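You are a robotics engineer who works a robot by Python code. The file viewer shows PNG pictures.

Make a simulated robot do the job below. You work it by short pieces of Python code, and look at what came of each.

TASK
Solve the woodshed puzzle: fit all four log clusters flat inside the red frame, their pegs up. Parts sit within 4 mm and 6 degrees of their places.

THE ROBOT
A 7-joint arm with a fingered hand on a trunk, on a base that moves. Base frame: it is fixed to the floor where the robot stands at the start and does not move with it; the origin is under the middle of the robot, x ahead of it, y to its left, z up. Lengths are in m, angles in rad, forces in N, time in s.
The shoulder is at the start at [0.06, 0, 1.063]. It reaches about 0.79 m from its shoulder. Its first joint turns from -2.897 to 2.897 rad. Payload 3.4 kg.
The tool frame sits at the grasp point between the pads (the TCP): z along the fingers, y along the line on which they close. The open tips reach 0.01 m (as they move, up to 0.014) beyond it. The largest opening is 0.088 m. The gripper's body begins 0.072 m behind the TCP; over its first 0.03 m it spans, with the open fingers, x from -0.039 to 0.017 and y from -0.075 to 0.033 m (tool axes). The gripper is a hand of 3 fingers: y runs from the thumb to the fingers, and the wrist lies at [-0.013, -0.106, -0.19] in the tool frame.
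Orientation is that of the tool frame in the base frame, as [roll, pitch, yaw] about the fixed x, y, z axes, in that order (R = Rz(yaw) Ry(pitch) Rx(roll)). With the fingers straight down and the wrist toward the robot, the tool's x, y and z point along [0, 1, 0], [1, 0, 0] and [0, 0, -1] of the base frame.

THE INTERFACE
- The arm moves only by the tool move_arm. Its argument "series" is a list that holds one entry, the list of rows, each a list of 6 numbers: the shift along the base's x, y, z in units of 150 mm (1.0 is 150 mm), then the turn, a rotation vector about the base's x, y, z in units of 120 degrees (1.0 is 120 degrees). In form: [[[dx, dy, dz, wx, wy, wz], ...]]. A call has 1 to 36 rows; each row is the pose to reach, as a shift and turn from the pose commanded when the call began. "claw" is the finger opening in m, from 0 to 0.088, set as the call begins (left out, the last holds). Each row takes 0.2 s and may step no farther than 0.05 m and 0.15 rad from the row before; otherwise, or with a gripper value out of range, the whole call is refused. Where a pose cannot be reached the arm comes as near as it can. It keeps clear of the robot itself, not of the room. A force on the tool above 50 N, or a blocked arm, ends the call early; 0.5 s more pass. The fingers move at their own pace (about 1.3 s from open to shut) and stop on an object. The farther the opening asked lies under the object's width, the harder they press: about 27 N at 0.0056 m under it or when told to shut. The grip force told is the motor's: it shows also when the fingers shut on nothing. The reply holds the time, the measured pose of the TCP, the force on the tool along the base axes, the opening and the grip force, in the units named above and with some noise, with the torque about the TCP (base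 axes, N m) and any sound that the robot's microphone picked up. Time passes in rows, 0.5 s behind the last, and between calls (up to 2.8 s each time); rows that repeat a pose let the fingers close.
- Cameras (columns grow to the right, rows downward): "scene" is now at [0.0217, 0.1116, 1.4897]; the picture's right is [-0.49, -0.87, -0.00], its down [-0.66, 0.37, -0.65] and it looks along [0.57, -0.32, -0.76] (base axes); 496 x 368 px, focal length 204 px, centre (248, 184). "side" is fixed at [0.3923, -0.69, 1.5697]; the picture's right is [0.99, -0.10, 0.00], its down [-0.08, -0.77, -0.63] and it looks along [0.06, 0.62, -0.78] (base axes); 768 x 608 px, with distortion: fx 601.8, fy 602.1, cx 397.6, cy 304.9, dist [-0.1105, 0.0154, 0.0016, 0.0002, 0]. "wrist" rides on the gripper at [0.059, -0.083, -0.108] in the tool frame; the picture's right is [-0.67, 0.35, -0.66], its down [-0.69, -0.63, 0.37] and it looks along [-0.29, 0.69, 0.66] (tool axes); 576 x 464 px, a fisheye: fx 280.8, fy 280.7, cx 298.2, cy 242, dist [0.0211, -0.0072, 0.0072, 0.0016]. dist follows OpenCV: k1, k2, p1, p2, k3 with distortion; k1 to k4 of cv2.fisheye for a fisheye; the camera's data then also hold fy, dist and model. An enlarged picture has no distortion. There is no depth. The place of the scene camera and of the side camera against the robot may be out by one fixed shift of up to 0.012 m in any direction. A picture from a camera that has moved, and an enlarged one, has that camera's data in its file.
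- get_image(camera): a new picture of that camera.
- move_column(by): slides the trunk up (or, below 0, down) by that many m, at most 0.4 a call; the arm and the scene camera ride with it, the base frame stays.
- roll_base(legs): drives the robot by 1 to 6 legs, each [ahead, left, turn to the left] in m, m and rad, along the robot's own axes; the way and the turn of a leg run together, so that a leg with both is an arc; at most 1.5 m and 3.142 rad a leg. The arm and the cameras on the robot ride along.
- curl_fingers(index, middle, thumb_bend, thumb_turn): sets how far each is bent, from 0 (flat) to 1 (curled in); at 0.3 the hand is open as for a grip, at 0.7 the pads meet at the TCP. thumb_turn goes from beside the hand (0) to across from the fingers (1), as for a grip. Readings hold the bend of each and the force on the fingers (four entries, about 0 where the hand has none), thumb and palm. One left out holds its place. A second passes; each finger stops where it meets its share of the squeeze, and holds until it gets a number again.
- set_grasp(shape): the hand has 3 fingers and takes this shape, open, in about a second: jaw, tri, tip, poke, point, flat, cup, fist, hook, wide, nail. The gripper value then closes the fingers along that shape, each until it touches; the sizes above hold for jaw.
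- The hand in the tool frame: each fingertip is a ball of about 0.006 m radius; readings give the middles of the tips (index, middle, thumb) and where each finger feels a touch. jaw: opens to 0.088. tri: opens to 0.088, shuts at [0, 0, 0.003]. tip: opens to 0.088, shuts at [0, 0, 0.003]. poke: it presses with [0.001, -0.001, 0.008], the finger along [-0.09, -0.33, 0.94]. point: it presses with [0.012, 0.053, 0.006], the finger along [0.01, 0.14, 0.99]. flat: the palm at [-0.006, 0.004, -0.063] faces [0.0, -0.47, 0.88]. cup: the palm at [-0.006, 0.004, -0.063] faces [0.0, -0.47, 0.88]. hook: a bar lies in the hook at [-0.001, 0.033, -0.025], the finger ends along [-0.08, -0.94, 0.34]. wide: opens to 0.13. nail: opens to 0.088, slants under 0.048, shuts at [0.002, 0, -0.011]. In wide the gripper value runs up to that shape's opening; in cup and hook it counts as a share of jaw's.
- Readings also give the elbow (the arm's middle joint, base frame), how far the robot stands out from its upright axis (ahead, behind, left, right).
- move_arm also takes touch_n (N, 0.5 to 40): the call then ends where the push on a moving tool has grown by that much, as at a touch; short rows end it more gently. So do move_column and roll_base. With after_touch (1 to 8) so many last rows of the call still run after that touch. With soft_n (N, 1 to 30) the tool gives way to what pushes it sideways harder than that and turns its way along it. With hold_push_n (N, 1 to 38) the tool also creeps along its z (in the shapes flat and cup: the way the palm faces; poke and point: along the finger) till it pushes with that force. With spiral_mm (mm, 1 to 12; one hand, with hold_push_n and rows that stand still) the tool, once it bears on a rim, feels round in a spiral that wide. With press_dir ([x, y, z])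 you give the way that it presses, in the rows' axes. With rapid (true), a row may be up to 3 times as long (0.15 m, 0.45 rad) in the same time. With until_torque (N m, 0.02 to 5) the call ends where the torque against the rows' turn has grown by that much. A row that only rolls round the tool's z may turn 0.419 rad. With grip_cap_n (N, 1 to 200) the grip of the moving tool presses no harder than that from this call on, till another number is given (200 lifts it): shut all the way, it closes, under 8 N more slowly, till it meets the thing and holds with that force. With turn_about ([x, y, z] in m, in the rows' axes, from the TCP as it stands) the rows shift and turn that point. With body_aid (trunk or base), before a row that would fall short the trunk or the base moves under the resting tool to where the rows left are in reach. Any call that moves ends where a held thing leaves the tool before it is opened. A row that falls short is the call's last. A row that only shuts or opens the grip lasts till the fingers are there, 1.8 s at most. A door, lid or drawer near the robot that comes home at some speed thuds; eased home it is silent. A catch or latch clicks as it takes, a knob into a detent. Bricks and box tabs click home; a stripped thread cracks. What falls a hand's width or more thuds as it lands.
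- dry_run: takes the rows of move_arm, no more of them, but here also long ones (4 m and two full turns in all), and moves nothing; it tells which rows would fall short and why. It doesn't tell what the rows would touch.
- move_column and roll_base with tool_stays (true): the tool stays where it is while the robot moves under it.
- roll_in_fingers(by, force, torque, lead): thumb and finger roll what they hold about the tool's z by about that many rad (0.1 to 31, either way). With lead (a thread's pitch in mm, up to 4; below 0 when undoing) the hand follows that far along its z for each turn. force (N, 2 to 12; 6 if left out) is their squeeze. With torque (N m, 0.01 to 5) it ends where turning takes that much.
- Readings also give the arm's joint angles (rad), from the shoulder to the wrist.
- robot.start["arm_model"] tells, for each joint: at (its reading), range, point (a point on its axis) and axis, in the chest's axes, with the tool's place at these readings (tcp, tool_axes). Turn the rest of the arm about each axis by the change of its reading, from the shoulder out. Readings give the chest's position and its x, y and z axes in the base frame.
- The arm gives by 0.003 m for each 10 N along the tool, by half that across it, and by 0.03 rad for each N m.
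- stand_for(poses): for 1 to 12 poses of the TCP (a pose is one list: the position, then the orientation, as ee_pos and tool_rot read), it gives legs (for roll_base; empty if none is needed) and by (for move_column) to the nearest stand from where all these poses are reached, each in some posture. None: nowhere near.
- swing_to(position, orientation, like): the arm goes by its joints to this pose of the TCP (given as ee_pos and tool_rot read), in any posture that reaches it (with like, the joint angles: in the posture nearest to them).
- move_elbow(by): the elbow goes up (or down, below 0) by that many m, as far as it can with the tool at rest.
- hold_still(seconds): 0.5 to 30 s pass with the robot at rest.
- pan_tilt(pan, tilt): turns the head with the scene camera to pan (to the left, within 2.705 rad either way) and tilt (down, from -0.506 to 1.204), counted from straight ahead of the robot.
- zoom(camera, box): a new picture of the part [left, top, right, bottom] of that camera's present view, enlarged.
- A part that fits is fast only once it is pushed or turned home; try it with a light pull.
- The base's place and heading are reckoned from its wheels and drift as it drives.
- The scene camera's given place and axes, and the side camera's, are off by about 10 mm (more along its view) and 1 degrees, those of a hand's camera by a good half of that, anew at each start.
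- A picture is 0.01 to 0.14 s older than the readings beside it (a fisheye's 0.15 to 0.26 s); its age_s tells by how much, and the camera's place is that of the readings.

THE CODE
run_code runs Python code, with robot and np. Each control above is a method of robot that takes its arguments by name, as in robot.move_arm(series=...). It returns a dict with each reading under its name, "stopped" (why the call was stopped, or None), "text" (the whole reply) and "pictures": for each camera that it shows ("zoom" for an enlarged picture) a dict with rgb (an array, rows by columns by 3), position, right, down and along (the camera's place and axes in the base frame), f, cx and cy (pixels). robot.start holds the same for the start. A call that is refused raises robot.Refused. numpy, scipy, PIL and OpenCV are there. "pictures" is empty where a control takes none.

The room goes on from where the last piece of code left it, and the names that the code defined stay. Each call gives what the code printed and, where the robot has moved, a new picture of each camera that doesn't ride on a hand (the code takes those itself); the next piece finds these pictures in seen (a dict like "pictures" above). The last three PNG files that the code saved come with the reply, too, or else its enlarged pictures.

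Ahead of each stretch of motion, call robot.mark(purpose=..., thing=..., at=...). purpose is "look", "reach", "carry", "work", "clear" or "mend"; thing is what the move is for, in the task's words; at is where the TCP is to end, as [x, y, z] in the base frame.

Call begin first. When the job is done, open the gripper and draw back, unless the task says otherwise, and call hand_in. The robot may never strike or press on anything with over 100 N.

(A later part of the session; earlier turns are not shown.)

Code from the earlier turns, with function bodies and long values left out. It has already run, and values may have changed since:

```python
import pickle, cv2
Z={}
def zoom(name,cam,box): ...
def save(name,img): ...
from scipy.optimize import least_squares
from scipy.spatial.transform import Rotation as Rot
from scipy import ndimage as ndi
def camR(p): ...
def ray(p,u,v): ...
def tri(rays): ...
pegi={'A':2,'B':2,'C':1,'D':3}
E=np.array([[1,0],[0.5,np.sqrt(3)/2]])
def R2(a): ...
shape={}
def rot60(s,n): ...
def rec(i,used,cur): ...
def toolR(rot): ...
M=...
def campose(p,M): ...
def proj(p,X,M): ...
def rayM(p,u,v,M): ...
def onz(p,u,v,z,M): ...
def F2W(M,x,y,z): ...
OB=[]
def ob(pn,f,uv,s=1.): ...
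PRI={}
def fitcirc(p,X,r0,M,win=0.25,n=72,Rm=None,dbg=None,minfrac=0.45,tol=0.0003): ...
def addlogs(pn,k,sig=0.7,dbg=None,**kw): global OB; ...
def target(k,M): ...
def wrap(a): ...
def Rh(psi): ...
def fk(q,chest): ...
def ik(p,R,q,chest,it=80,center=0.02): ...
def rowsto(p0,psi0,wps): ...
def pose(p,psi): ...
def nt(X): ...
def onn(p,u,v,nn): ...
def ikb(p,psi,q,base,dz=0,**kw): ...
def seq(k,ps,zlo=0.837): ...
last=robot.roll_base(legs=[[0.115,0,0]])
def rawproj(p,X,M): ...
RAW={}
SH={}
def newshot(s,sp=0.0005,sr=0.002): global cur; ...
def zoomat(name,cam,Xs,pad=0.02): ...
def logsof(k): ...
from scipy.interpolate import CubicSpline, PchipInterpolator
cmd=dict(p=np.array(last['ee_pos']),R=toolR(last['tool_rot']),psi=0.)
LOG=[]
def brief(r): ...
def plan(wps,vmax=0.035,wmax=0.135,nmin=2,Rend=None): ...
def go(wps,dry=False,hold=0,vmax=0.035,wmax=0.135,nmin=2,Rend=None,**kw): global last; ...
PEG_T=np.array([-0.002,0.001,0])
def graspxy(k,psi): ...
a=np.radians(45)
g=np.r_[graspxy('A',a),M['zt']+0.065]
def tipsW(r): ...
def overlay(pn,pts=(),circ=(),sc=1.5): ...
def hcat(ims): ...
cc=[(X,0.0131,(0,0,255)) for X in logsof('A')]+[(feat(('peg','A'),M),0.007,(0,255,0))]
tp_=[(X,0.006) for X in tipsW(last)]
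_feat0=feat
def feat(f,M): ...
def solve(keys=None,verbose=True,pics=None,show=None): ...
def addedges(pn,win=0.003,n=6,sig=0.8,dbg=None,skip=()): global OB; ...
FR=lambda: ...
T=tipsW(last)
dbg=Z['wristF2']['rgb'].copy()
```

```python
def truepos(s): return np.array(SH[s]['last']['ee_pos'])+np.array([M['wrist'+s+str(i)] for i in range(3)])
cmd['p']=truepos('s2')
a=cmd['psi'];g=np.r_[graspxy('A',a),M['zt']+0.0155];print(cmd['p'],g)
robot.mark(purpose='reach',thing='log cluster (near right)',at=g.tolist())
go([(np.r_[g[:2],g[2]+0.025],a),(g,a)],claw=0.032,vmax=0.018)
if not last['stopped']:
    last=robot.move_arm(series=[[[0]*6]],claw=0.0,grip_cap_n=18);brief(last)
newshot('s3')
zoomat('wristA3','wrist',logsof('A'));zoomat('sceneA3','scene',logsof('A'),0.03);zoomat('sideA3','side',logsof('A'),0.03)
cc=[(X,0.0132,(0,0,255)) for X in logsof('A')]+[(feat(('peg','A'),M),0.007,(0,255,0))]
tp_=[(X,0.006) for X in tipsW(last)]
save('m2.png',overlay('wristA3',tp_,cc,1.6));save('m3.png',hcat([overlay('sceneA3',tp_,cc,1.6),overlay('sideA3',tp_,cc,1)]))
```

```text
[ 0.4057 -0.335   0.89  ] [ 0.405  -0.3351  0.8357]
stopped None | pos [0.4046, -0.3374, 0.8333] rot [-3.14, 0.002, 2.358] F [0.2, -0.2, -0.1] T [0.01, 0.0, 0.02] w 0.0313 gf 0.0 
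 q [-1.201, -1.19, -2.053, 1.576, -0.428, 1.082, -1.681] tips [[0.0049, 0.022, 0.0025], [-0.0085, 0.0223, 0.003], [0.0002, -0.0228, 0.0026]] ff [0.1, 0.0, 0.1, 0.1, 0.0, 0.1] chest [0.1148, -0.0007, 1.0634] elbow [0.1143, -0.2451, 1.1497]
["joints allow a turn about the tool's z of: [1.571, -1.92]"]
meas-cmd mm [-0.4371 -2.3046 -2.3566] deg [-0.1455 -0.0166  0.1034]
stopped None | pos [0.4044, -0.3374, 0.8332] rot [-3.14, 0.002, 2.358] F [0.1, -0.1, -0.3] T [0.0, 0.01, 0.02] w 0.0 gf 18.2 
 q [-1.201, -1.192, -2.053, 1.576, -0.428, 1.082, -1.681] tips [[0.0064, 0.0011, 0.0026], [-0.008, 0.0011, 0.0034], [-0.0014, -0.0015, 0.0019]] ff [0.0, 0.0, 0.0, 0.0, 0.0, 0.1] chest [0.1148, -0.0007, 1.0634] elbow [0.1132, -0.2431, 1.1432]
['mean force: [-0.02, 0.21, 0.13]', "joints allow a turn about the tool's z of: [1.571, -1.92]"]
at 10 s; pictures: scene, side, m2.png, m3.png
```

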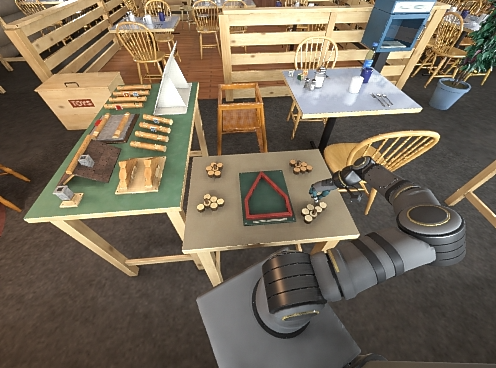

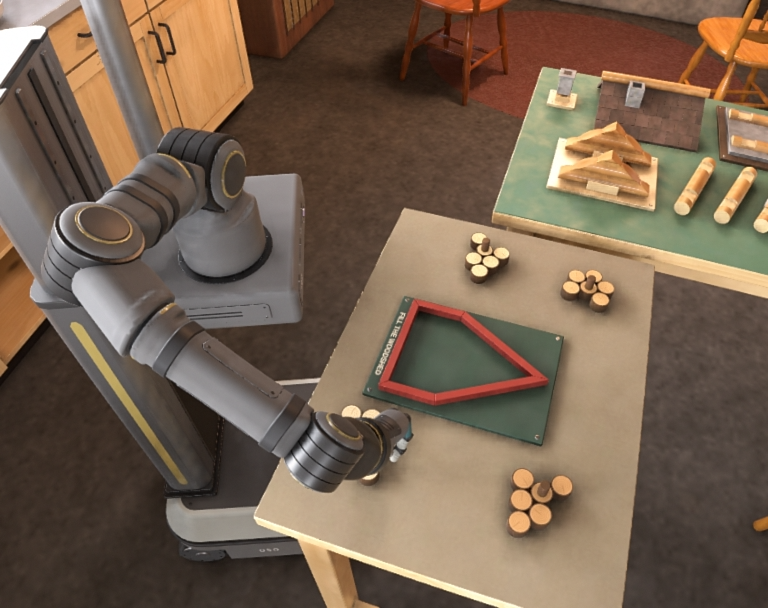

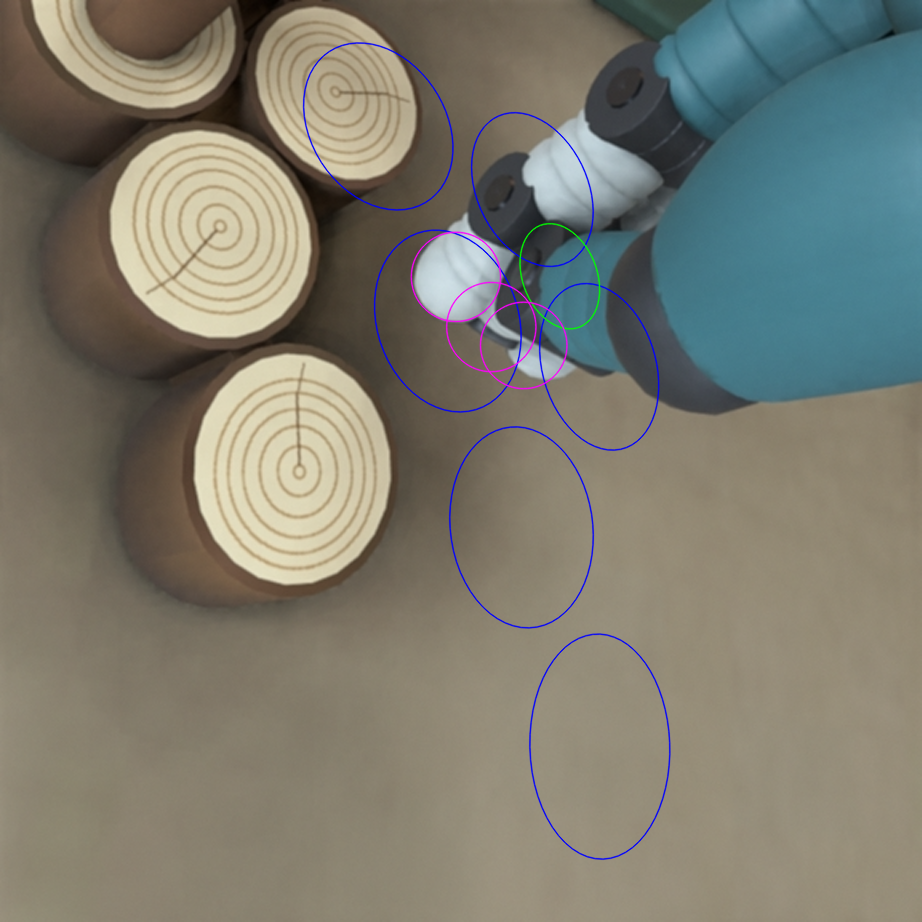

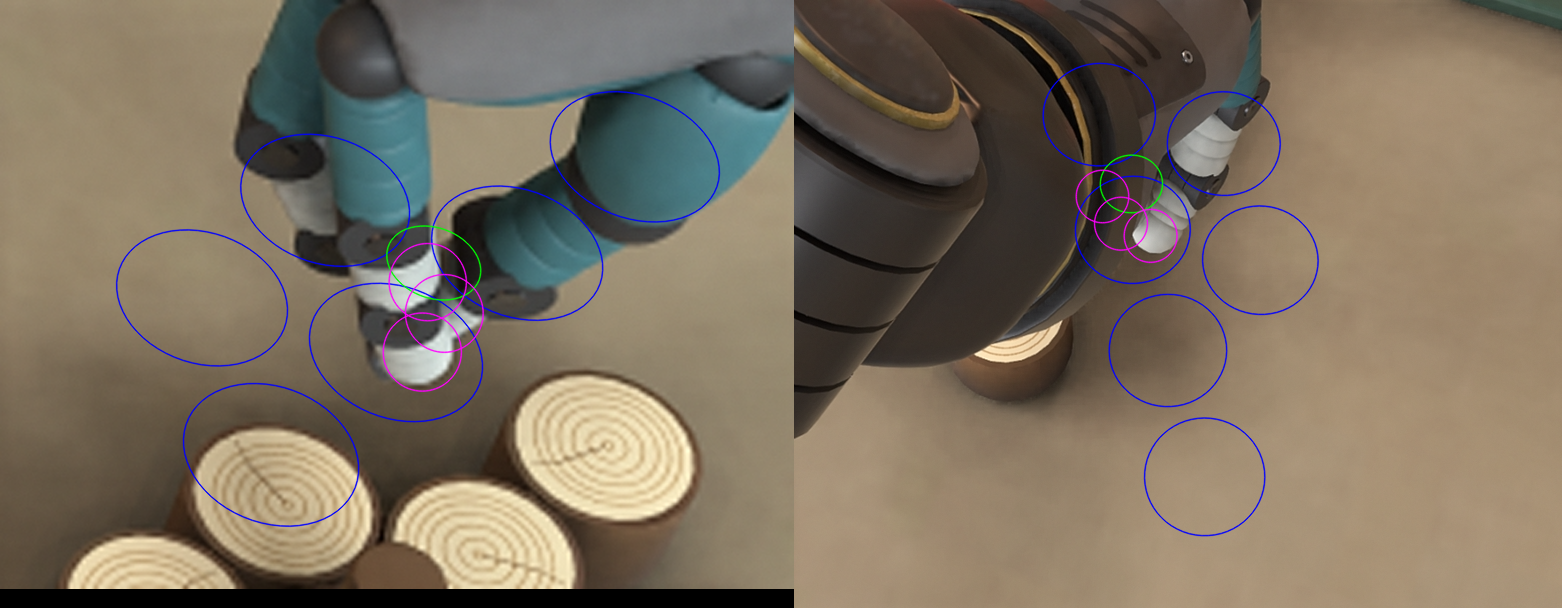

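```python
def newpose(k,src,**kw):
    for s in 'xya': M[k+s]=M[src+s]
    for s,v in kw.items(): M[k+s]=v
X4=onz(Z['wristA3'],220/1.6,226/1.6,M['zt'],M);X5=onz(Z['wristA3'],299/1.6,471/1.6,M['zt'],M)
d=(X4-X5)[:2];print(X4,X5)
newpose('A2','A',x=(2*X4-X5)[0],y=(2*X4-X5)[1],a=np.arctan2(d[1],d[0])-np.pi/3)
zoomat('wristA3b','wrist',logsof('A2'));zoomat('sceneA3b','scene',logsof('A2'));zoomat('sceneF3','scene',FR(),0.01);zoomat('wristF3','wrist',FR(),0.01)
addlogs('wristA3b','A2');addlogs('sceneA3b','A2');addedges('sceneF3');addedges('wristF3')
keys=['A2x','A2y','A2a']+[c+'s3'+str(i) for c in('wrist','scene') for i in range(6)]
r=solve(keys,pics=['wristA3b','sceneA3b','sceneF3','wristF3'],show='s3')
print('moved',M['A2x']-M['Ax'],M['A2y']-M['Ay'],np.degrees(M['A2a']-M['Aa']))
c=np.array(last['ee_pos'])+[0,0,0.01]
zoomat('wristH3','wrist',c,0.03);zoomat('sceneH3','scene',c,0.035);zoomat('sideH3','side',c,0.035)
save('m1.png',RAW['wrist']['rgb']);save('m2.png',hcat([overlay('wristH3',sc=1.3),overlay('sceneH3',sc=1.8)]))
print(last['text'])
```

```text
[ 0.3731 -0.321   0.8202] [ 0.3788 -0.3522  0.8202]
wristA3b A2 [(0, 13.49, 1.0, [-2.1, -2.0]), (1, 13.5, 0.78, [-1.5, -1.2]), (2, 13.48, 0.79, [-1.2, -2.1]), (3, 13.5, 1.0, [-0.6, -1.4]), (4, 13.48, 1.0, [-0.3, -2.2]), (5, 13.48, 1.0, [0.6, -2.3])]
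sceneA3b A2 [(0, 13.31, 1.0, [-3.0, -3.3]), (1, 13.31, 1.0, [-2.8, -2.4]), (2, 13.32, 0.82, [-2.2, -3.1]), (3, 13.3, 1.0, [-1.9, -2.2]), (4, 13.32, 0.83, [-1.3, -2.9]), (5, 13.31, 1.0, [-0.5, -2.7])]
sceneF3 {'in0': (6, -0.17), 'outb0': (6, 0.31), 'inb1': (6, -0.38), 'out1': (6, 0.42), 'inb2': (6, -0.2), 'out2': (6, 0.15), 'inb3': (6, 0.13), 'out3': (6, -0.05), 'in4': (6, 0.38), 'outb4': (5, -0.43)}
wristF3 {'inb0': (6, -1.25), 'inb1': (6, -1.52), 'out1': (3, 1.75), 'in2': (4, 0.81), 'outb2': (2, -0.69), 'in3': (6, 1.43), 'outb3': (6, -1.28), 'outb4': (6, -1.15)}
rms 0.21500429633423884
A2x=0.3648(0.2), A2y=-0.2929(0.2), A2a=0.7354(1.8), wrists30=-0.0006(0.3), wrists31=-0.0004(0.3), wrists32=-0.0011(0.3), wrists33=0.0001(1.3), wrists34=0.0011(1.0), wrists35=0.0009(1.2), scenes30=0.0000(0.4), scenes31=-0.0000(0.4), scenes32=-0.0001(0.4), scenes33=-0.0002(0.7), scenes34=0.0006(0.7), scenes35=0.0002(0.9)
0 outliers []
moved -0.042382632272210785 0.04292070005656334 1.3138719757711577
time_s: 8.4
ee_pos: [0.4044, -0.3374, 0.8332]
tool_rot: [-3.14, 0.002, 2.358]
force: [0.1, -0.1, -0.3]
mean force: [-0.02, 0.21, 0.13]
torque: [0.0, 0.01, 0.02]
grip_width: 0.0
gripper_force: 18.2
shape: jaw
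bend: [0.7, 0.72, 0.7, 1.0]
finger forces: [0.0, 0.0, 0.0, 0.0, 0.0, 0.1]
fingertips: [[0.0064, 0.0011, 0.0026], [-0.008, 0.0011, 0.0034], [-0.0014, -0.0015, 0.0019]]
joint angles: [-1.201, -1.192, -2.053, 1.576, -0.428, 1.082, -1.681]
elbow: [0.1132, -0.2431, 1.1432]
joints allow a turn about the tool's z of: [1.571, -1.92]
trunk travel left (down, up): [-0.536, 0.054]
robot x, y, heading: [0.1131, -0.0021, -0.003]
stands out: [0.328, 0.251, 0.238, 0.479]
chest position: [0.1148, -0.0007, 1.0634]
chest axes: [[1.0, -0.0022, 0.0008], [0.0022, 1.0, 0.0004], [-0.0008, -0.0004, 1.0]]
head pan, tilt: [-0.51, 0.86]
at 15 s; pictures: m1.png, m2.png
```

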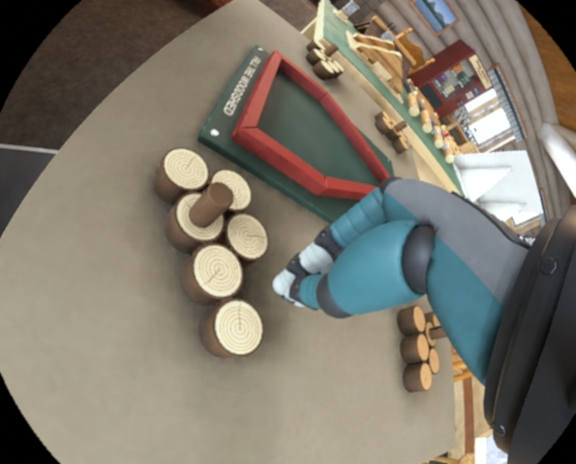

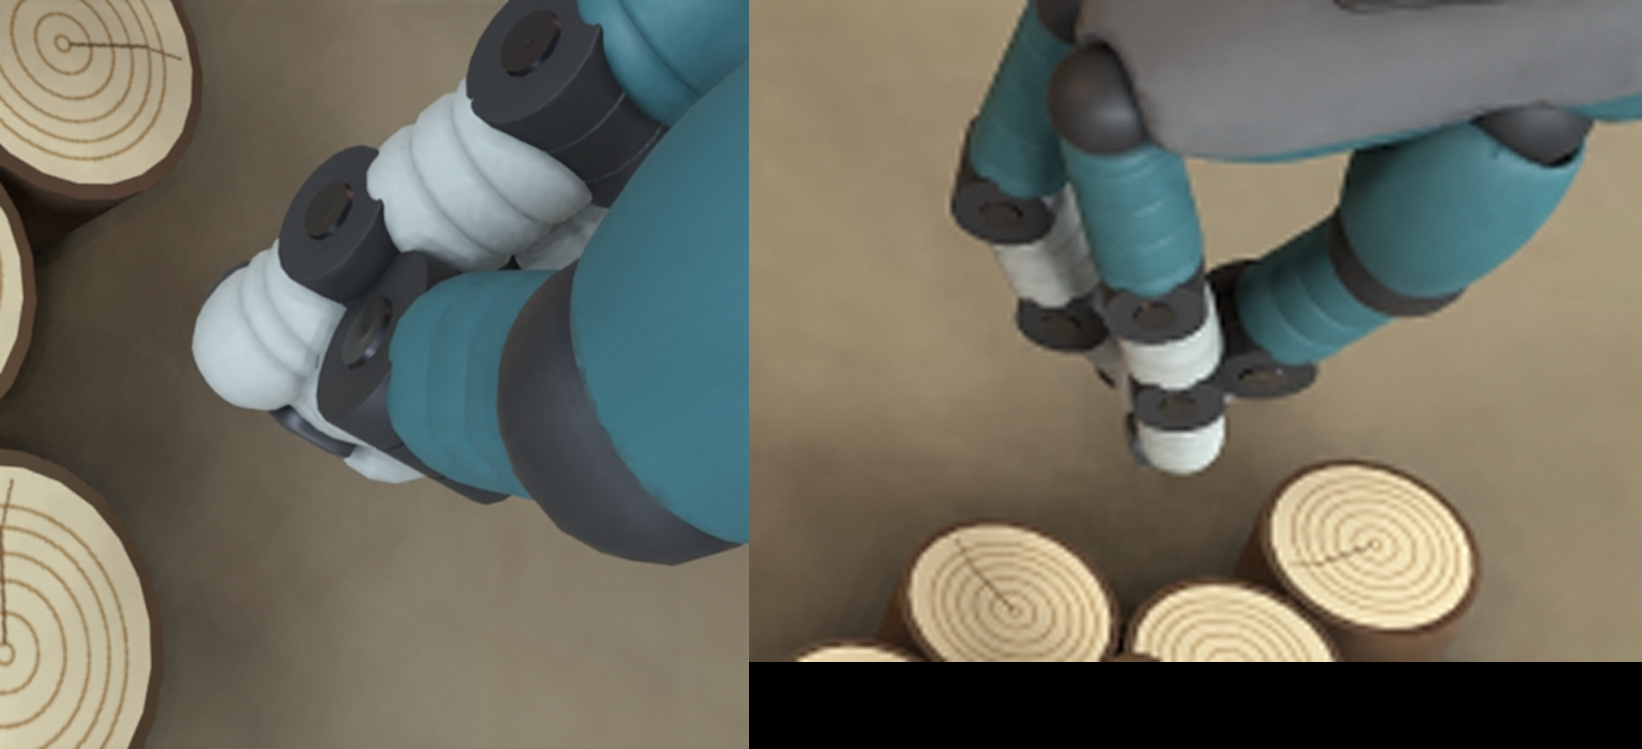

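```python
Rt=toolR(last['tool_rot']);pt=truepos('s3')
for nm,a,b in [('iPIP',(530,42),(1153-749,314)),('iDIP',(328,209),(1178-749,406)),('tIP',(368,330),(1260-749,377))]:
    X,e=tri([rayM(Z['wristH3'],a[0]/1.3,a[1]/1.3,M),rayM(Z['sceneH3'],b[0]/1.8,b[1]/1.8,M)]);print(nm,(X-pt)@Rt*1000,e)
print('peg in tool',(feat(('peg','A'),M)-pt)@Rt*1000)
save('m1.png',hcat([overlay('sideH3',sc=1.0),overlay('sceneA2',sc=1.6)]))
com={k:(shape[k]@E).mean(0)*M['d'] for k in 'ABCD'}
for k,kk in zip('ABCD',['A2','B','C','D']): print(k,com[k]*1000,np.degrees(wrap(np.arctan2(com[k][1],com[k][0])+M[kk+'a'])),np.degrees(wrap(target(k,M)[1]-M[kk+'a'])))
```

```text
iPIP [ 14.2099  11.2248 -32.7026] [np.float64(0.00043548968301551286), np.float64(0.0004354896830157161)]
iDIP [ 13.153    3.2455 -13.344 ] [np.float64(0.0006314950547285133), np.float64(0.00063149505472854)]
tIP [  7.756   -6.1532 -17.0613] [np.float64(0.0002207704561047404), np.float64(0.00022077045610492885)]
peg in tool [ -1.0334   3.79   -11.3243]
A [  2.5121 -13.0531] -36.96960742216669 -155.49080409268538
B [-12.5604  -4.351 ] -147.28764499260484 -6.959555820509061
C [-10.0483  -8.7021] -99.64789824803619 -32.8125132668159
D [5.0241 0.    ] 55.555011981427015 -168.90881814540995
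at 15 s; pictures: m1.png
```

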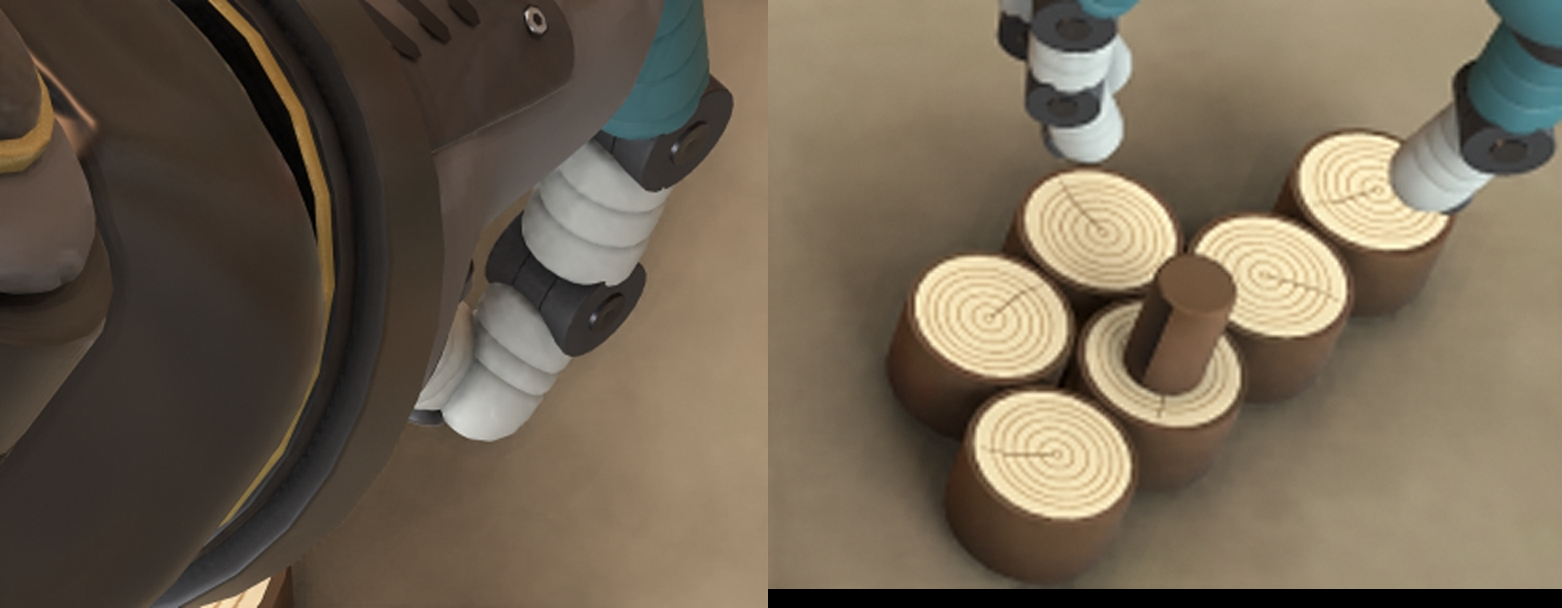

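```python
cmd['p']=truepos('s3');PEG_T=np.zeros(3)
a=np.radians(143);g=np.r_[graspxy('A2',a),0.872]
w=[(cmd['p']+[0,0,0.03],cmd['psi']+0.05),(np.r_[(cmd['p'][:2]+g[:2])/2,0.876],np.radians(90)),(g,a)]
T=np.r_[target('A',M)[0],0];tA=np.radians(-155.5)
full=w+[(np.r_[g[:2],0.835],a),(np.r_[g[:2],0.88],a),((np.r_[g[:2],0]+T)/2+[0,0,0.89],a+tA/2),(T+[0,0,0.88],a+tA),(T+[0,0,0.842],a+tA)]
print(robot.dry_run(series=[rowsto(cmd['p'],cmd['psi'],full)])['text'])
go(w,dry=True)
```

```text
every row is in reach
fingertips at the last pose, as now bent (base frame): [[0.587, -0.181, 0.841], [0.588, -0.197, 0.84], [0.588, -0.189, 0.843]]
16 every row is in reach
fingertips at the last pose, as now bent (base frame): [[0.363, -0.296, 0.871], [0.368, -0.281, 0.87], [0.367, -0.289, 0.873]]
at 18 s; pictures: scene, side
```

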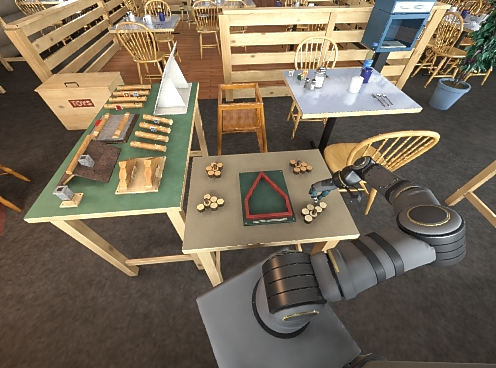

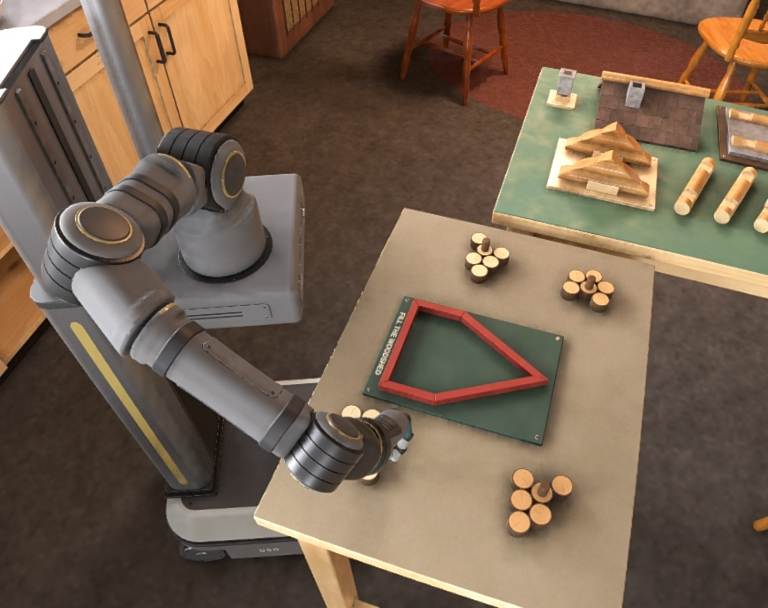

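```python
robot.mark(purpose='mend',thing='log cluster (near right)',at=g.tolist())
go(w,claw=0.04)
last=robot.set_grasp(shape='tip');brief(last)
newshot('s4')
def views(s,k,extra=None,pad=0.02,cams=('wrist','scene','side')):
    Xs=logsof(k) if extra is None else np.vstack([logsof(k),extra])
    for c in cams: zoomat(c+k+s,c,Xs,pad)
views('s4','A2',extra=tipsW(last))
cc=[(X,0.0132,(0,0,255)) for X in logsof('A2')]+[(feat(('peg','A2'),M),0.007,(0,255,0))]
tp_=[(X,0.006) for X in tipsW(last)]
save('m2.png',overlay('wristA2s4',tp_,cc,1.6));save('m3.png',hcat([overlay('sceneA2s4',tp_,cc,1.6),overlay('sideA2s4',tp_,cc,1)]));save('m1.png',RAW['wrist']['rgb'])
```

```text
stopped None | pos [0.365, -0.2914, 0.8739] rot [-3.137, 0.002, -2.218] F [0.0, -1.4, -0.7] T [0.02, 0.0, 0.0] w 0.0398 gf 0.1 
 q [-1.447, -1.173, -1.929, 1.609, -0.909, 1.82, -2.74] tips [[0.0049, 0.0266, 0.003], [-0.0103, 0.0261, 0.0029], [-0.0005, -0.0267, 0.0018]] ff [0.0, 0.0, 0.0, 0.0, 0.0, 0.0] chest [0.1132, 0.0002, 1.0653] elbow [0.1769, -0.2468, 1.1561]
["joints allow a turn about the tool's z of: [3.491, -0.524]"]
meas-cmd mm [0.2242 1.4818 1.9   ] deg [-0.067  -0.2791 -0.0823]
stopped None | pos [0.365, -0.2913, 0.8738] rot [-3.139, 0.002, -2.219] F [0.7, 0.9, 0.2] T [0.0, -0.01, -0.01] w 0.0806 gf 0.0 
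 q [-1.447, -1.173, -1.929, 1.609, -0.908, 1.82, -2.74] tips [[-0.0001, 0.0483, 0.0017], [-0.0075, -0.0025, -0.0385], [-0.0002, -0.0487, 0.0004]] ff [0.0, 0.0, 0.0, 0.1, 0.1, 0.0] chest [0.1132, 0.0002, 1.0653] elbow [0.1769, -0.2468, 1.1561]
at 25 s; pictures: scene, side, m2.png, m3.png, m1.png
```

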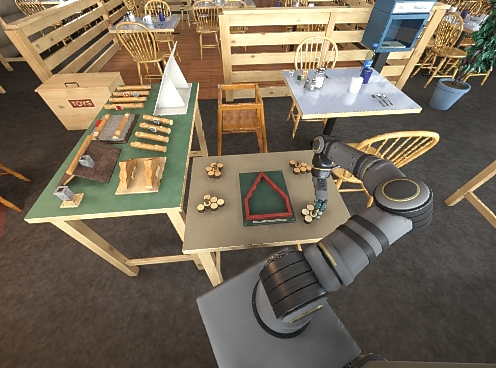

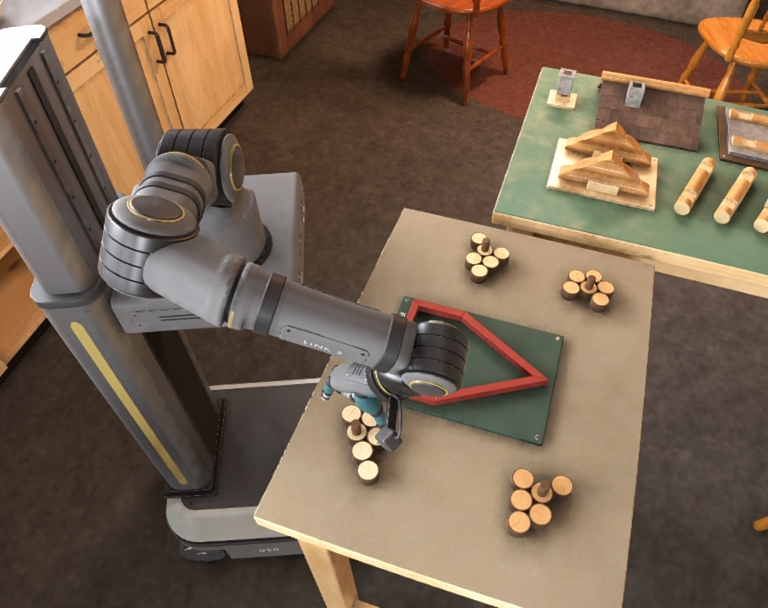

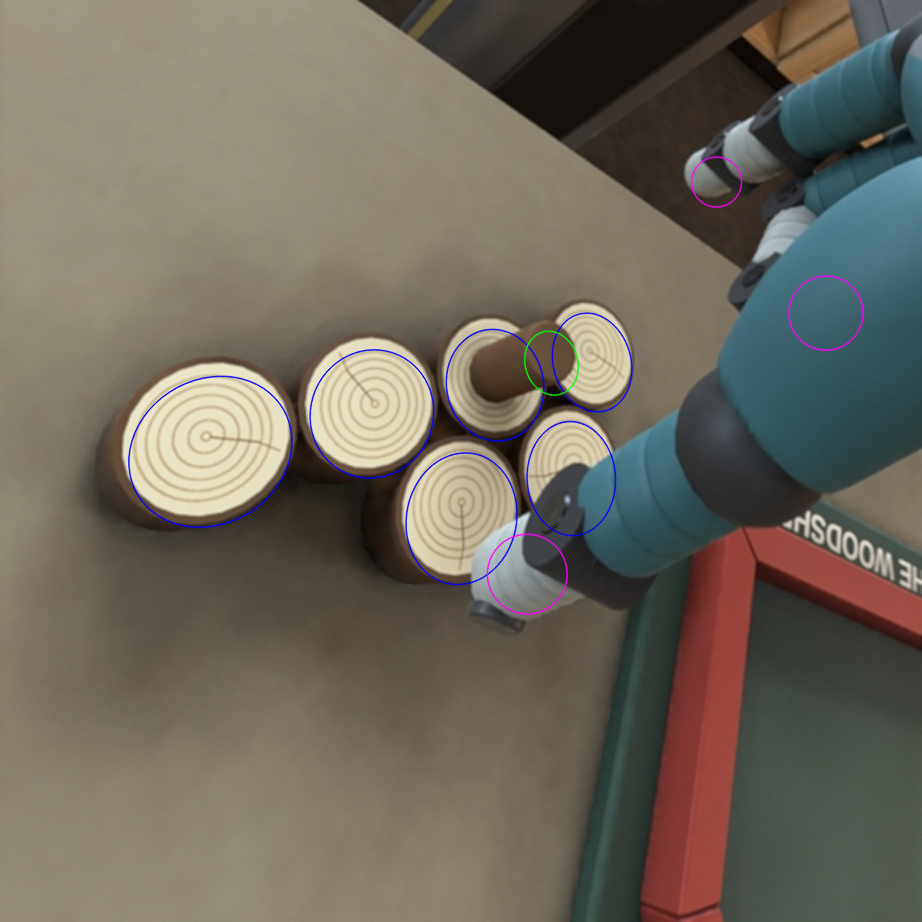

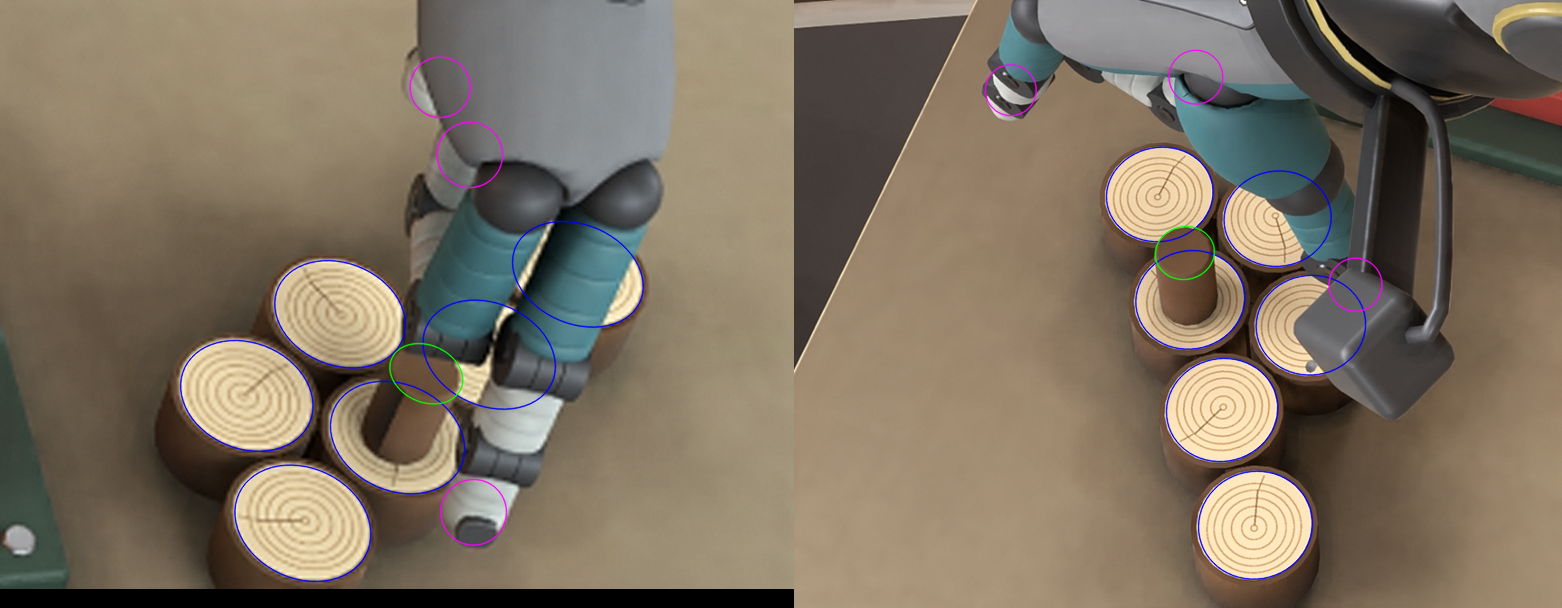

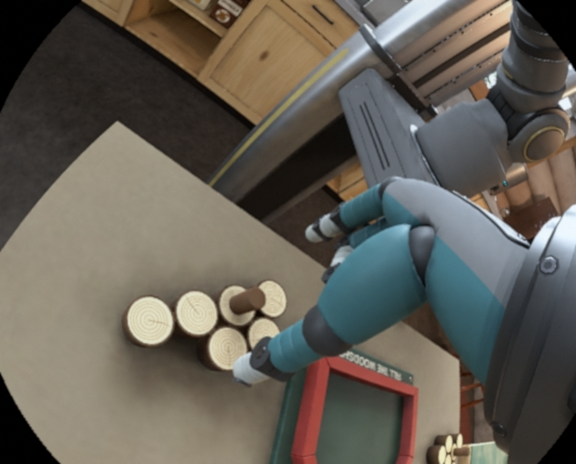

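```python
for s in ['s1','s2','s3','s4']:
    for i in range(6): PRI['wrist'+s+str(i)]=(0,0.001 if i<3 else 0.003)
addlogs('wristA2s4','A2',sig=0.8,win=0.3);addlogs('sceneA2s4','A2');addlogs('sideA2s4','A2')
zoomat('sceneF4','scene',FR(),0.01);zoomat('wristF4','wrist',FR()[[0,3,4]],0.01);addedges('sceneF4');addedges('wristF4',win=0.004)
T=tipsW(SH['s3']['last'])
ob('wristA3',('pt',T[0]),np.array([457,277])/1.6,2)
r=solve(show='s4')
for s in ['s1','s2','s3','s4']: print(s,np.array([M['wrist'+s+str(i)] for i in range(6)])*1000)
```

```text
wristA2s4 A2 [(0, 13.52, 0.81, [-2.5, -0.2]), (1, 13.53, 0.56, [-2.2, -0.3]), (2, 13.51, 0.81, [-2.4, -0.5]), (3, 13.49, 0.82, [-2.2, -0.5]), (4, 13.48, 1.0, [-2.3, -0.7]), (5, 13.46, 1.0, [-2.2, -0.9])]
sceneA2s4 A2 [(0, 13.32, 1.0, [0.4, 0.0]), (1, 13.31, 1.0, [0.4, -0.0]), (2, 13.32, 0.69, [0.4, 0.1]), (3, 13.29, 0.97, [0.4, 0.1])]
sideA2s4 A2 [(0, 13.32, 0.89, [-0.2, -0.0]), (2, 13.33, 0.82, [-0.3, -0.0]), (3, 13.31, 0.56, [-0.3, -0.0]), (4, 13.32, 1.0, [-0.3, -0.0]), (5, 13.33, 1.0, [-0.3, -0.0])]
sceneF4 {'in0': (5, -0.18), 'outb0': (6, 0.34), 'inb1': (6, -0.33), 'out1': (6, 0.4), 'inb2': (6, -0.17), 'out2': (6, 0.13), 'inb3': (6, 0.14), 'out3': (6, -0.02), 'in4': (6, 0.3), 'outb4': (4, -0.38)}
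wristF4 {'inb0': (6, -0.4), 'in3': (6, -0.25), 'outb3': (6, 0.48), 'inb4': (2, -1.96), 'out4': (4, 2.01)}
rms 0.28745207985850263
d=0.0300(0.1), zt=0.8213(0.6), hp=0.0232(0.4), fx=0.4446(0.7), fy=-0.1450(0.6), fa=-1.9776(3.5), w=0.0755(0.2), he=0.0718(0.2), ha=0.2022(0.5), t=0.0117(0.1), zf=0.8228(0.6), zb=0.8097(0.6), zs=0.8098(0.7), sx=0.0910(0.3), sy0=-0.0246(0.2), sy1=0.2272(0.6), Ax=0.4069(0.5), Ay=-0.3359(0.3), Aa=0.7134(3.6), Bx=0.6024(0.9), By=-0.4036(0.8), Ba=0.2384(3.7), Cx=0.6045(1.4), Cy=0.0426(1.2), Ca=0.6896(3.7), Dx=0.7643(1.4), Dy=-0.0594(1.4), Da=0.9705(3.9), side0=-0.0013(1.7), side1=-0.0033(0.8), side2=-0.0067(1.6), side3=0.0109(0.8), side4=-0.0130(2.4), side5=-0.0107(2.7), scene0=-0.0016(1.9), scene1=0.0192(1.1), scene2=-0.0091(1.6), scene3=-0.0077(1.2), scene4=-0.0079(2.5), scene5=-0.0071(2.8), wrist0=0.0014(0.6), wrist1=0.0034(0.7), wrist2=0.0006(0.7), wrist3=0.0016(2.6), wrist4=0.0019(1.8), wrist5=-0.0059(2.7), A2x=0.3645(0.4), A2y=-0.2932(0.3), A2a=0.7355(3.7), scenes40=-0.0000(0.5), scenes41=0.0000(0.5), scenes42=0.0001(0.4), scenes43=0.0001(1.1), scenes44=0.0003(1.1), scenes45=-0.0002(1.2), wrists40=0.0009(0.8), wrists41=0.0009(0.7), wrists42=-0.0003(0.6), wrists43=-0.0003(1.9), wrists44=-0.0003(2.3), wrists45=-0.0013(1.7)
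0 outliers []
s1 [ 2.8574  0.2659 -0.6202 -1.19    3.1954  0.996 ]
s2 [-0.5327 -0.466   1.3584  2.6646  0.8991 -0.351 ]
s3 [-0.9286  0.1499 -0.0318  0.7566  0.8275  0.9374]
s4 [ 0.8854  0.9027 -0.3079 -0.3491 -0.3419 -1.3054]
at 27 s; pictures: 096_zoom.png, 097_zoom.png
```

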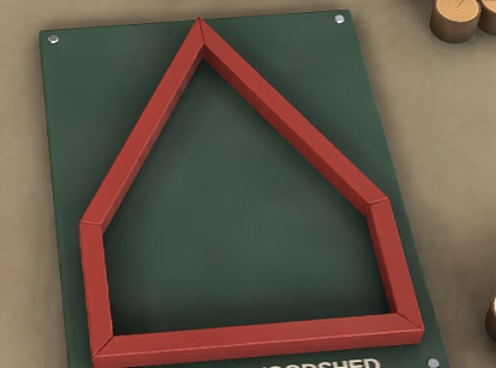

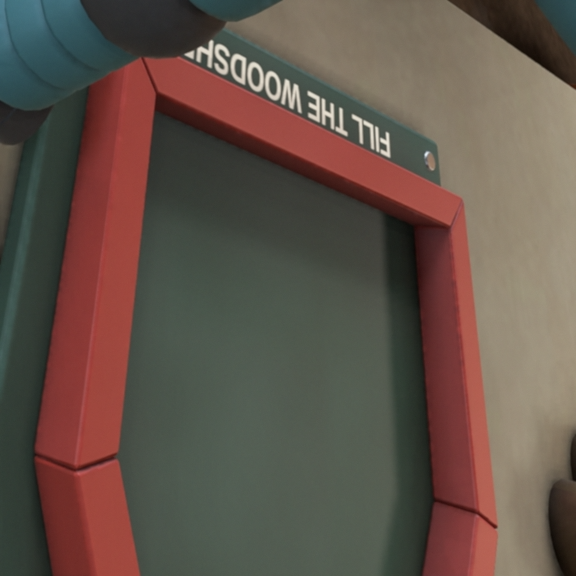

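```python
def truepose(s):
    r=SH[s]['last'];e=np.array([M['wrist'+s+str(i)] for i in range(6)]);o=np.array(SH[s]['raw']['wrist']['position']);Q=Rot.from_rotvec(e[3:]).as_matrix()
    return o+e[:3]+Q@(np.array(r['ee_pos'])-o),Q@toolR(r['tool_rot'])
def truepos(s): return truepose(s)[0]
def shotkeys(s): return [c+s+str(i) for c in('wrist','scene') for i in range(6)]
def shot(s):
    newshot(s)
    for i in range(6): PRI['wrist'+s+str(i)]=(0,0.001 if i<3 else 0.003)
cmd['p']=truepos('s4');a=cmd['psi'];g=np.r_[graspxy('A2',a),M['zt']+0.0135];print(cmd['p'],g)
robot.mark(purpose='reach',thing='log cluster (near right)',at=g.tolist())
go([(np.r_[g[:2],g[2]+0.02],a),(g,a)],claw=0.028,vmax=0.009)
shot('s5');views('s5','A2')
for c in ('wrist','scene','side'): addlogs(c+'A2s5','A2')
r=solve(shotkeys('s5'),pics=[c+'A2s5' for c in ('wrist','scene','side')],show='wrists5')
p_,R_=truepose('s5');print('peg in tool',(feat(('log','A2',2),M)-p_)@R_*1000)
cc=[(X,0.0132,(0,0,255)) for X in logsof('A2')]+[(feat(('peg','A2'),M),0.007,(0,255,0))]
tp_=[(p_+R_@np.array(x),0.006) for x in last['fingertips']]
save('m2.png',overlay('wristA2s5',tp_,cc,1.6));save('m3.png',hcat([overlay('sceneA2s5',tp_,cc,1.6),overlay('sideA2s5',tp_,cc,1)]))
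```

```text
[ 0.3661 -0.2904  0.8734] [ 0.3645 -0.2932  0.8348]
stopped None | pos [0.3612, -0.2952, 0.8354] rot [-3.139, 0.002, -2.219] F [-0.4, 0.0, 0.8] T [-0.02, 0.0, -0.01] w 0.0252 gf 0.1 
 q [-1.464, -1.243, -1.988, 1.599, -0.97, 1.761, -2.747] tips [[0.0008, 0.0169, 0.0035], [-0.0068, -0.0033, -0.0401], [-0.0001, -0.0176, 0.0025]] ff [0.1, 0.0, 0.1, 0.0, 0.0, 0.0] chest [0.1132, 0.0002, 1.0653] elbow [0.1781, -0.253, 1.1377]
["joints allow a turn about the tool's z of: [6.283, -0.524]"]
meas-cmd mm [-3.2874 -1.96    0.5814] deg [ 0.0019 -0.1876 -0.1395]
wristA2s5 A2 [(2, 13.42, 0.49, [-1.9, 0.5]), (3, 13.28, 0.88, [-2.0, 0.4]), (4, 13.29, 1.0, [-2.0, 0.4]), (5, 13.27, 1.0, [-2.0, 0.4])]
sceneA2s5 A2 [(0, 13.23, 1.0, [0.4, -0.1]), (1, 13.23, 1.0, [0.4, -0.1]), (2, 13.21, 0.53, [0.4, -0.1]), (3, 13.22, 0.79, [0.4, -0.1])]
sideA2s5 A2 [(2, 13.24, 0.5, [-0.1, 0.0]), (4, 13.23, 1.0, [-0.1, 0.0]), (5, 13.24, 1.0, [-0.1, 0.1])]
rms 0.3890710922629006
wrists50=0.0017(0.4), wrists51=-0.0003(0.4), wrists52=-0.0001(0.5), wrists53=-0.0003(2.7), wrists54=-0.0016(3.0), wrists55=-0.0004(2.2)
0 outliers []
peg in tool [-2.589   0.3839 13.9073]
at 29 s; pictures: scene, side, m2.png, m3.png
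```

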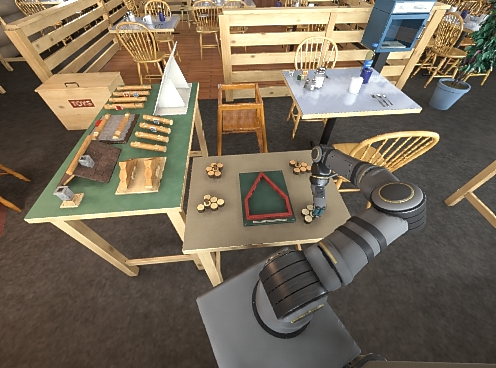

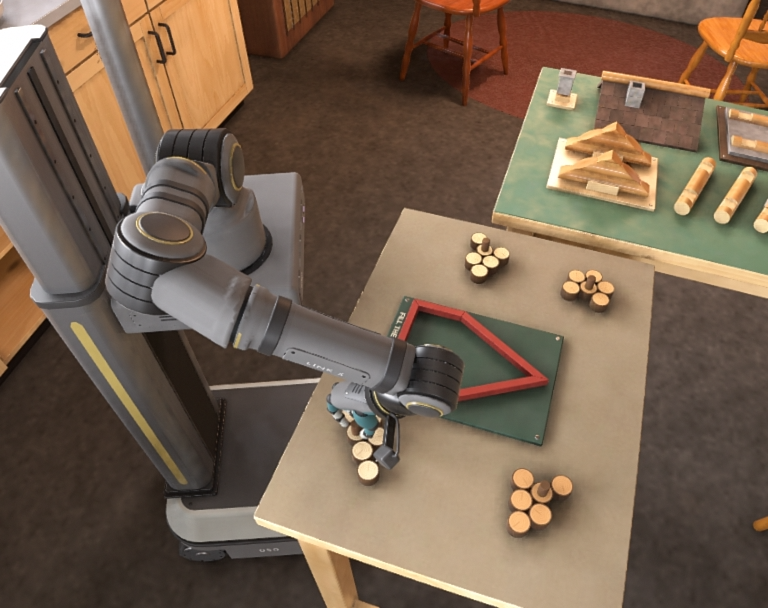

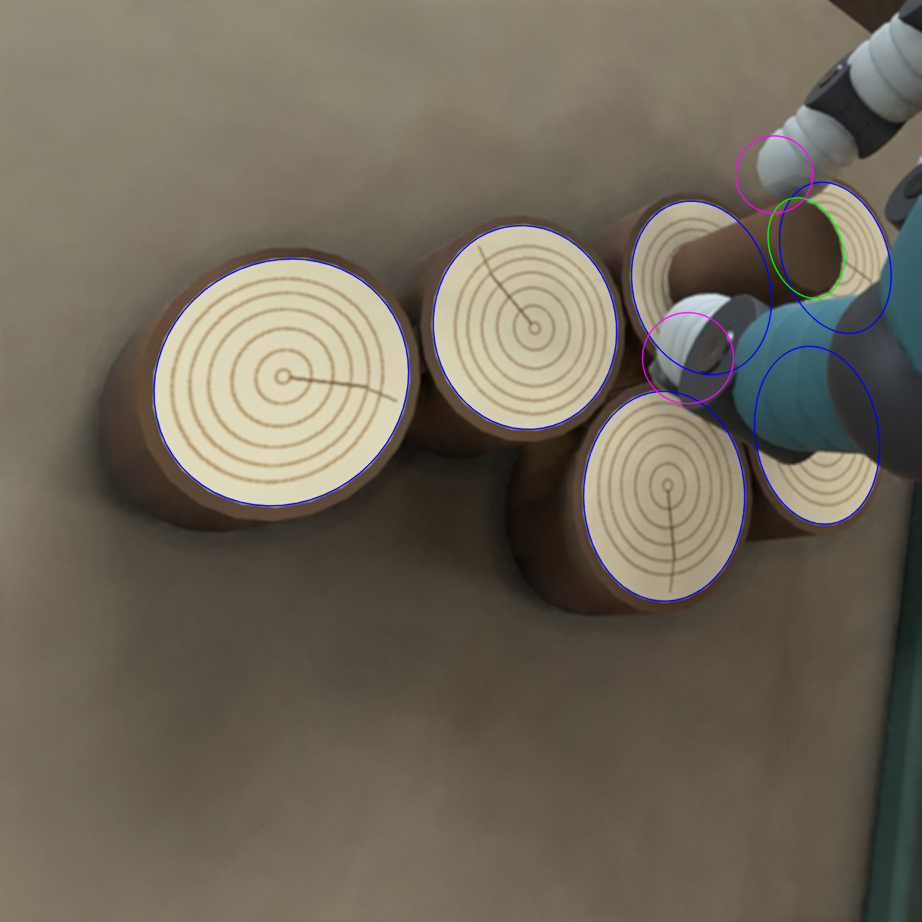

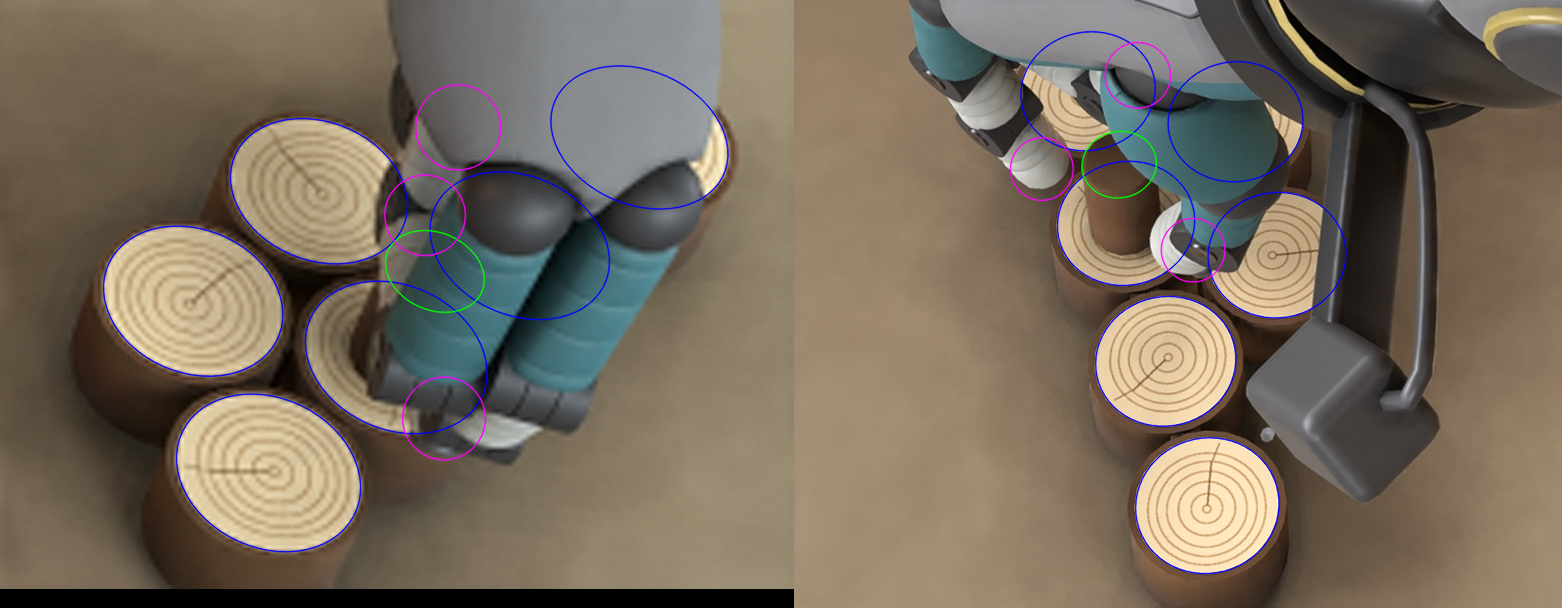

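```python
def pegcheck(s,k,img=True):
    shot(s);views(s,k)
    pics=[c+k+s for c in ('wrist','scene','side')]
    for p in pics: addlogs(p,k,win=0.3)
    solve(shotkeys(s),pics=pics,verbose=False)
    p_,R_=truepose(s);e=(feat(('log',k,pegi[k[0]]),M)-p_)@R_;print('true',p_,'peg in tool',e*1000)
    if img:
        cc=[(X,0.0132,(0,0,255)) for X in logsof(k)]+[(feat(('peg',k),M),0.007,(0,255,0))]
        tp_=[(p_+R_@np.array(x),0.005) for x in last['fingertips'][::2]]
        save('m2.png',hcat([overlay(pics[0],tp_,cc,1.3),overlay(pics[2],tp_,cc,1)]))
    return e
cmd['p']=truepos('s5');g=np.r_[graspxy('A2',a),cmd['p'][2]]
go([(g,a)],nmin=2)
e=pegcheck('s6','A2')
```

```text
stopped None | pos [0.365, -0.2914, 0.8355] rot [-3.137, 0.002, -2.219] F [0.0, 0.0, -0.3] T [0.01, 0.0, 0.03] w 0.0264 gf 0.1 
 q [-1.47, -1.244, -1.986, 1.604, -0.967, 1.758, -2.737] tips [[-0.0003, 0.02, 0.0028], [-0.0068, -0.0033, -0.0401], [-0.0001, -0.0211, 0.0033]] ff [0.0, 0.0, 0.1, 0.0, 0.0, 0.0] chest [0.1132, 0.0002, 1.0653] elbow [0.182, -0.2538, 1.136]
["joints allow a turn about the tool's z of: [6.283, -0.524]"]
meas-cmd mm [0.5126 1.84   0.2796] deg [-0.0672 -0.279  -0.1396]
wristA2s6 A2 [(2, 13.42, 0.57, [-1.1, 2.0]), (3, 13.39, 0.75, [-0.8, 2.0]), (4, 13.39, 1.0, [-1.0, 1.8]), (5, 13.38, 1.0, [-0.9, 1.5])]
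sceneA2s6 A2 [(0, 13.24, 1.0, [0.4, -0.0]), (1, 13.24, 1.0, [0.4, -0.0]), (3, 13.28, 0.71, [0.3, -0.1])]
sideA2s6 A2 [(2, 13.2, 0.67, [-0.1, -0.0]), (3, 13.23, 0.46, [-0.1, 0.0]), (4, 13.23, 1.0, [-0.1, 0.0]), (5, 13.23, 1.0, [-0.1, 0.1])]
true [ 0.3658 -0.2927  0.8346] peg in tool [ 1.2599  0.7636 13.2323]
at 30 s; pictures: scene, side, m2.png
```

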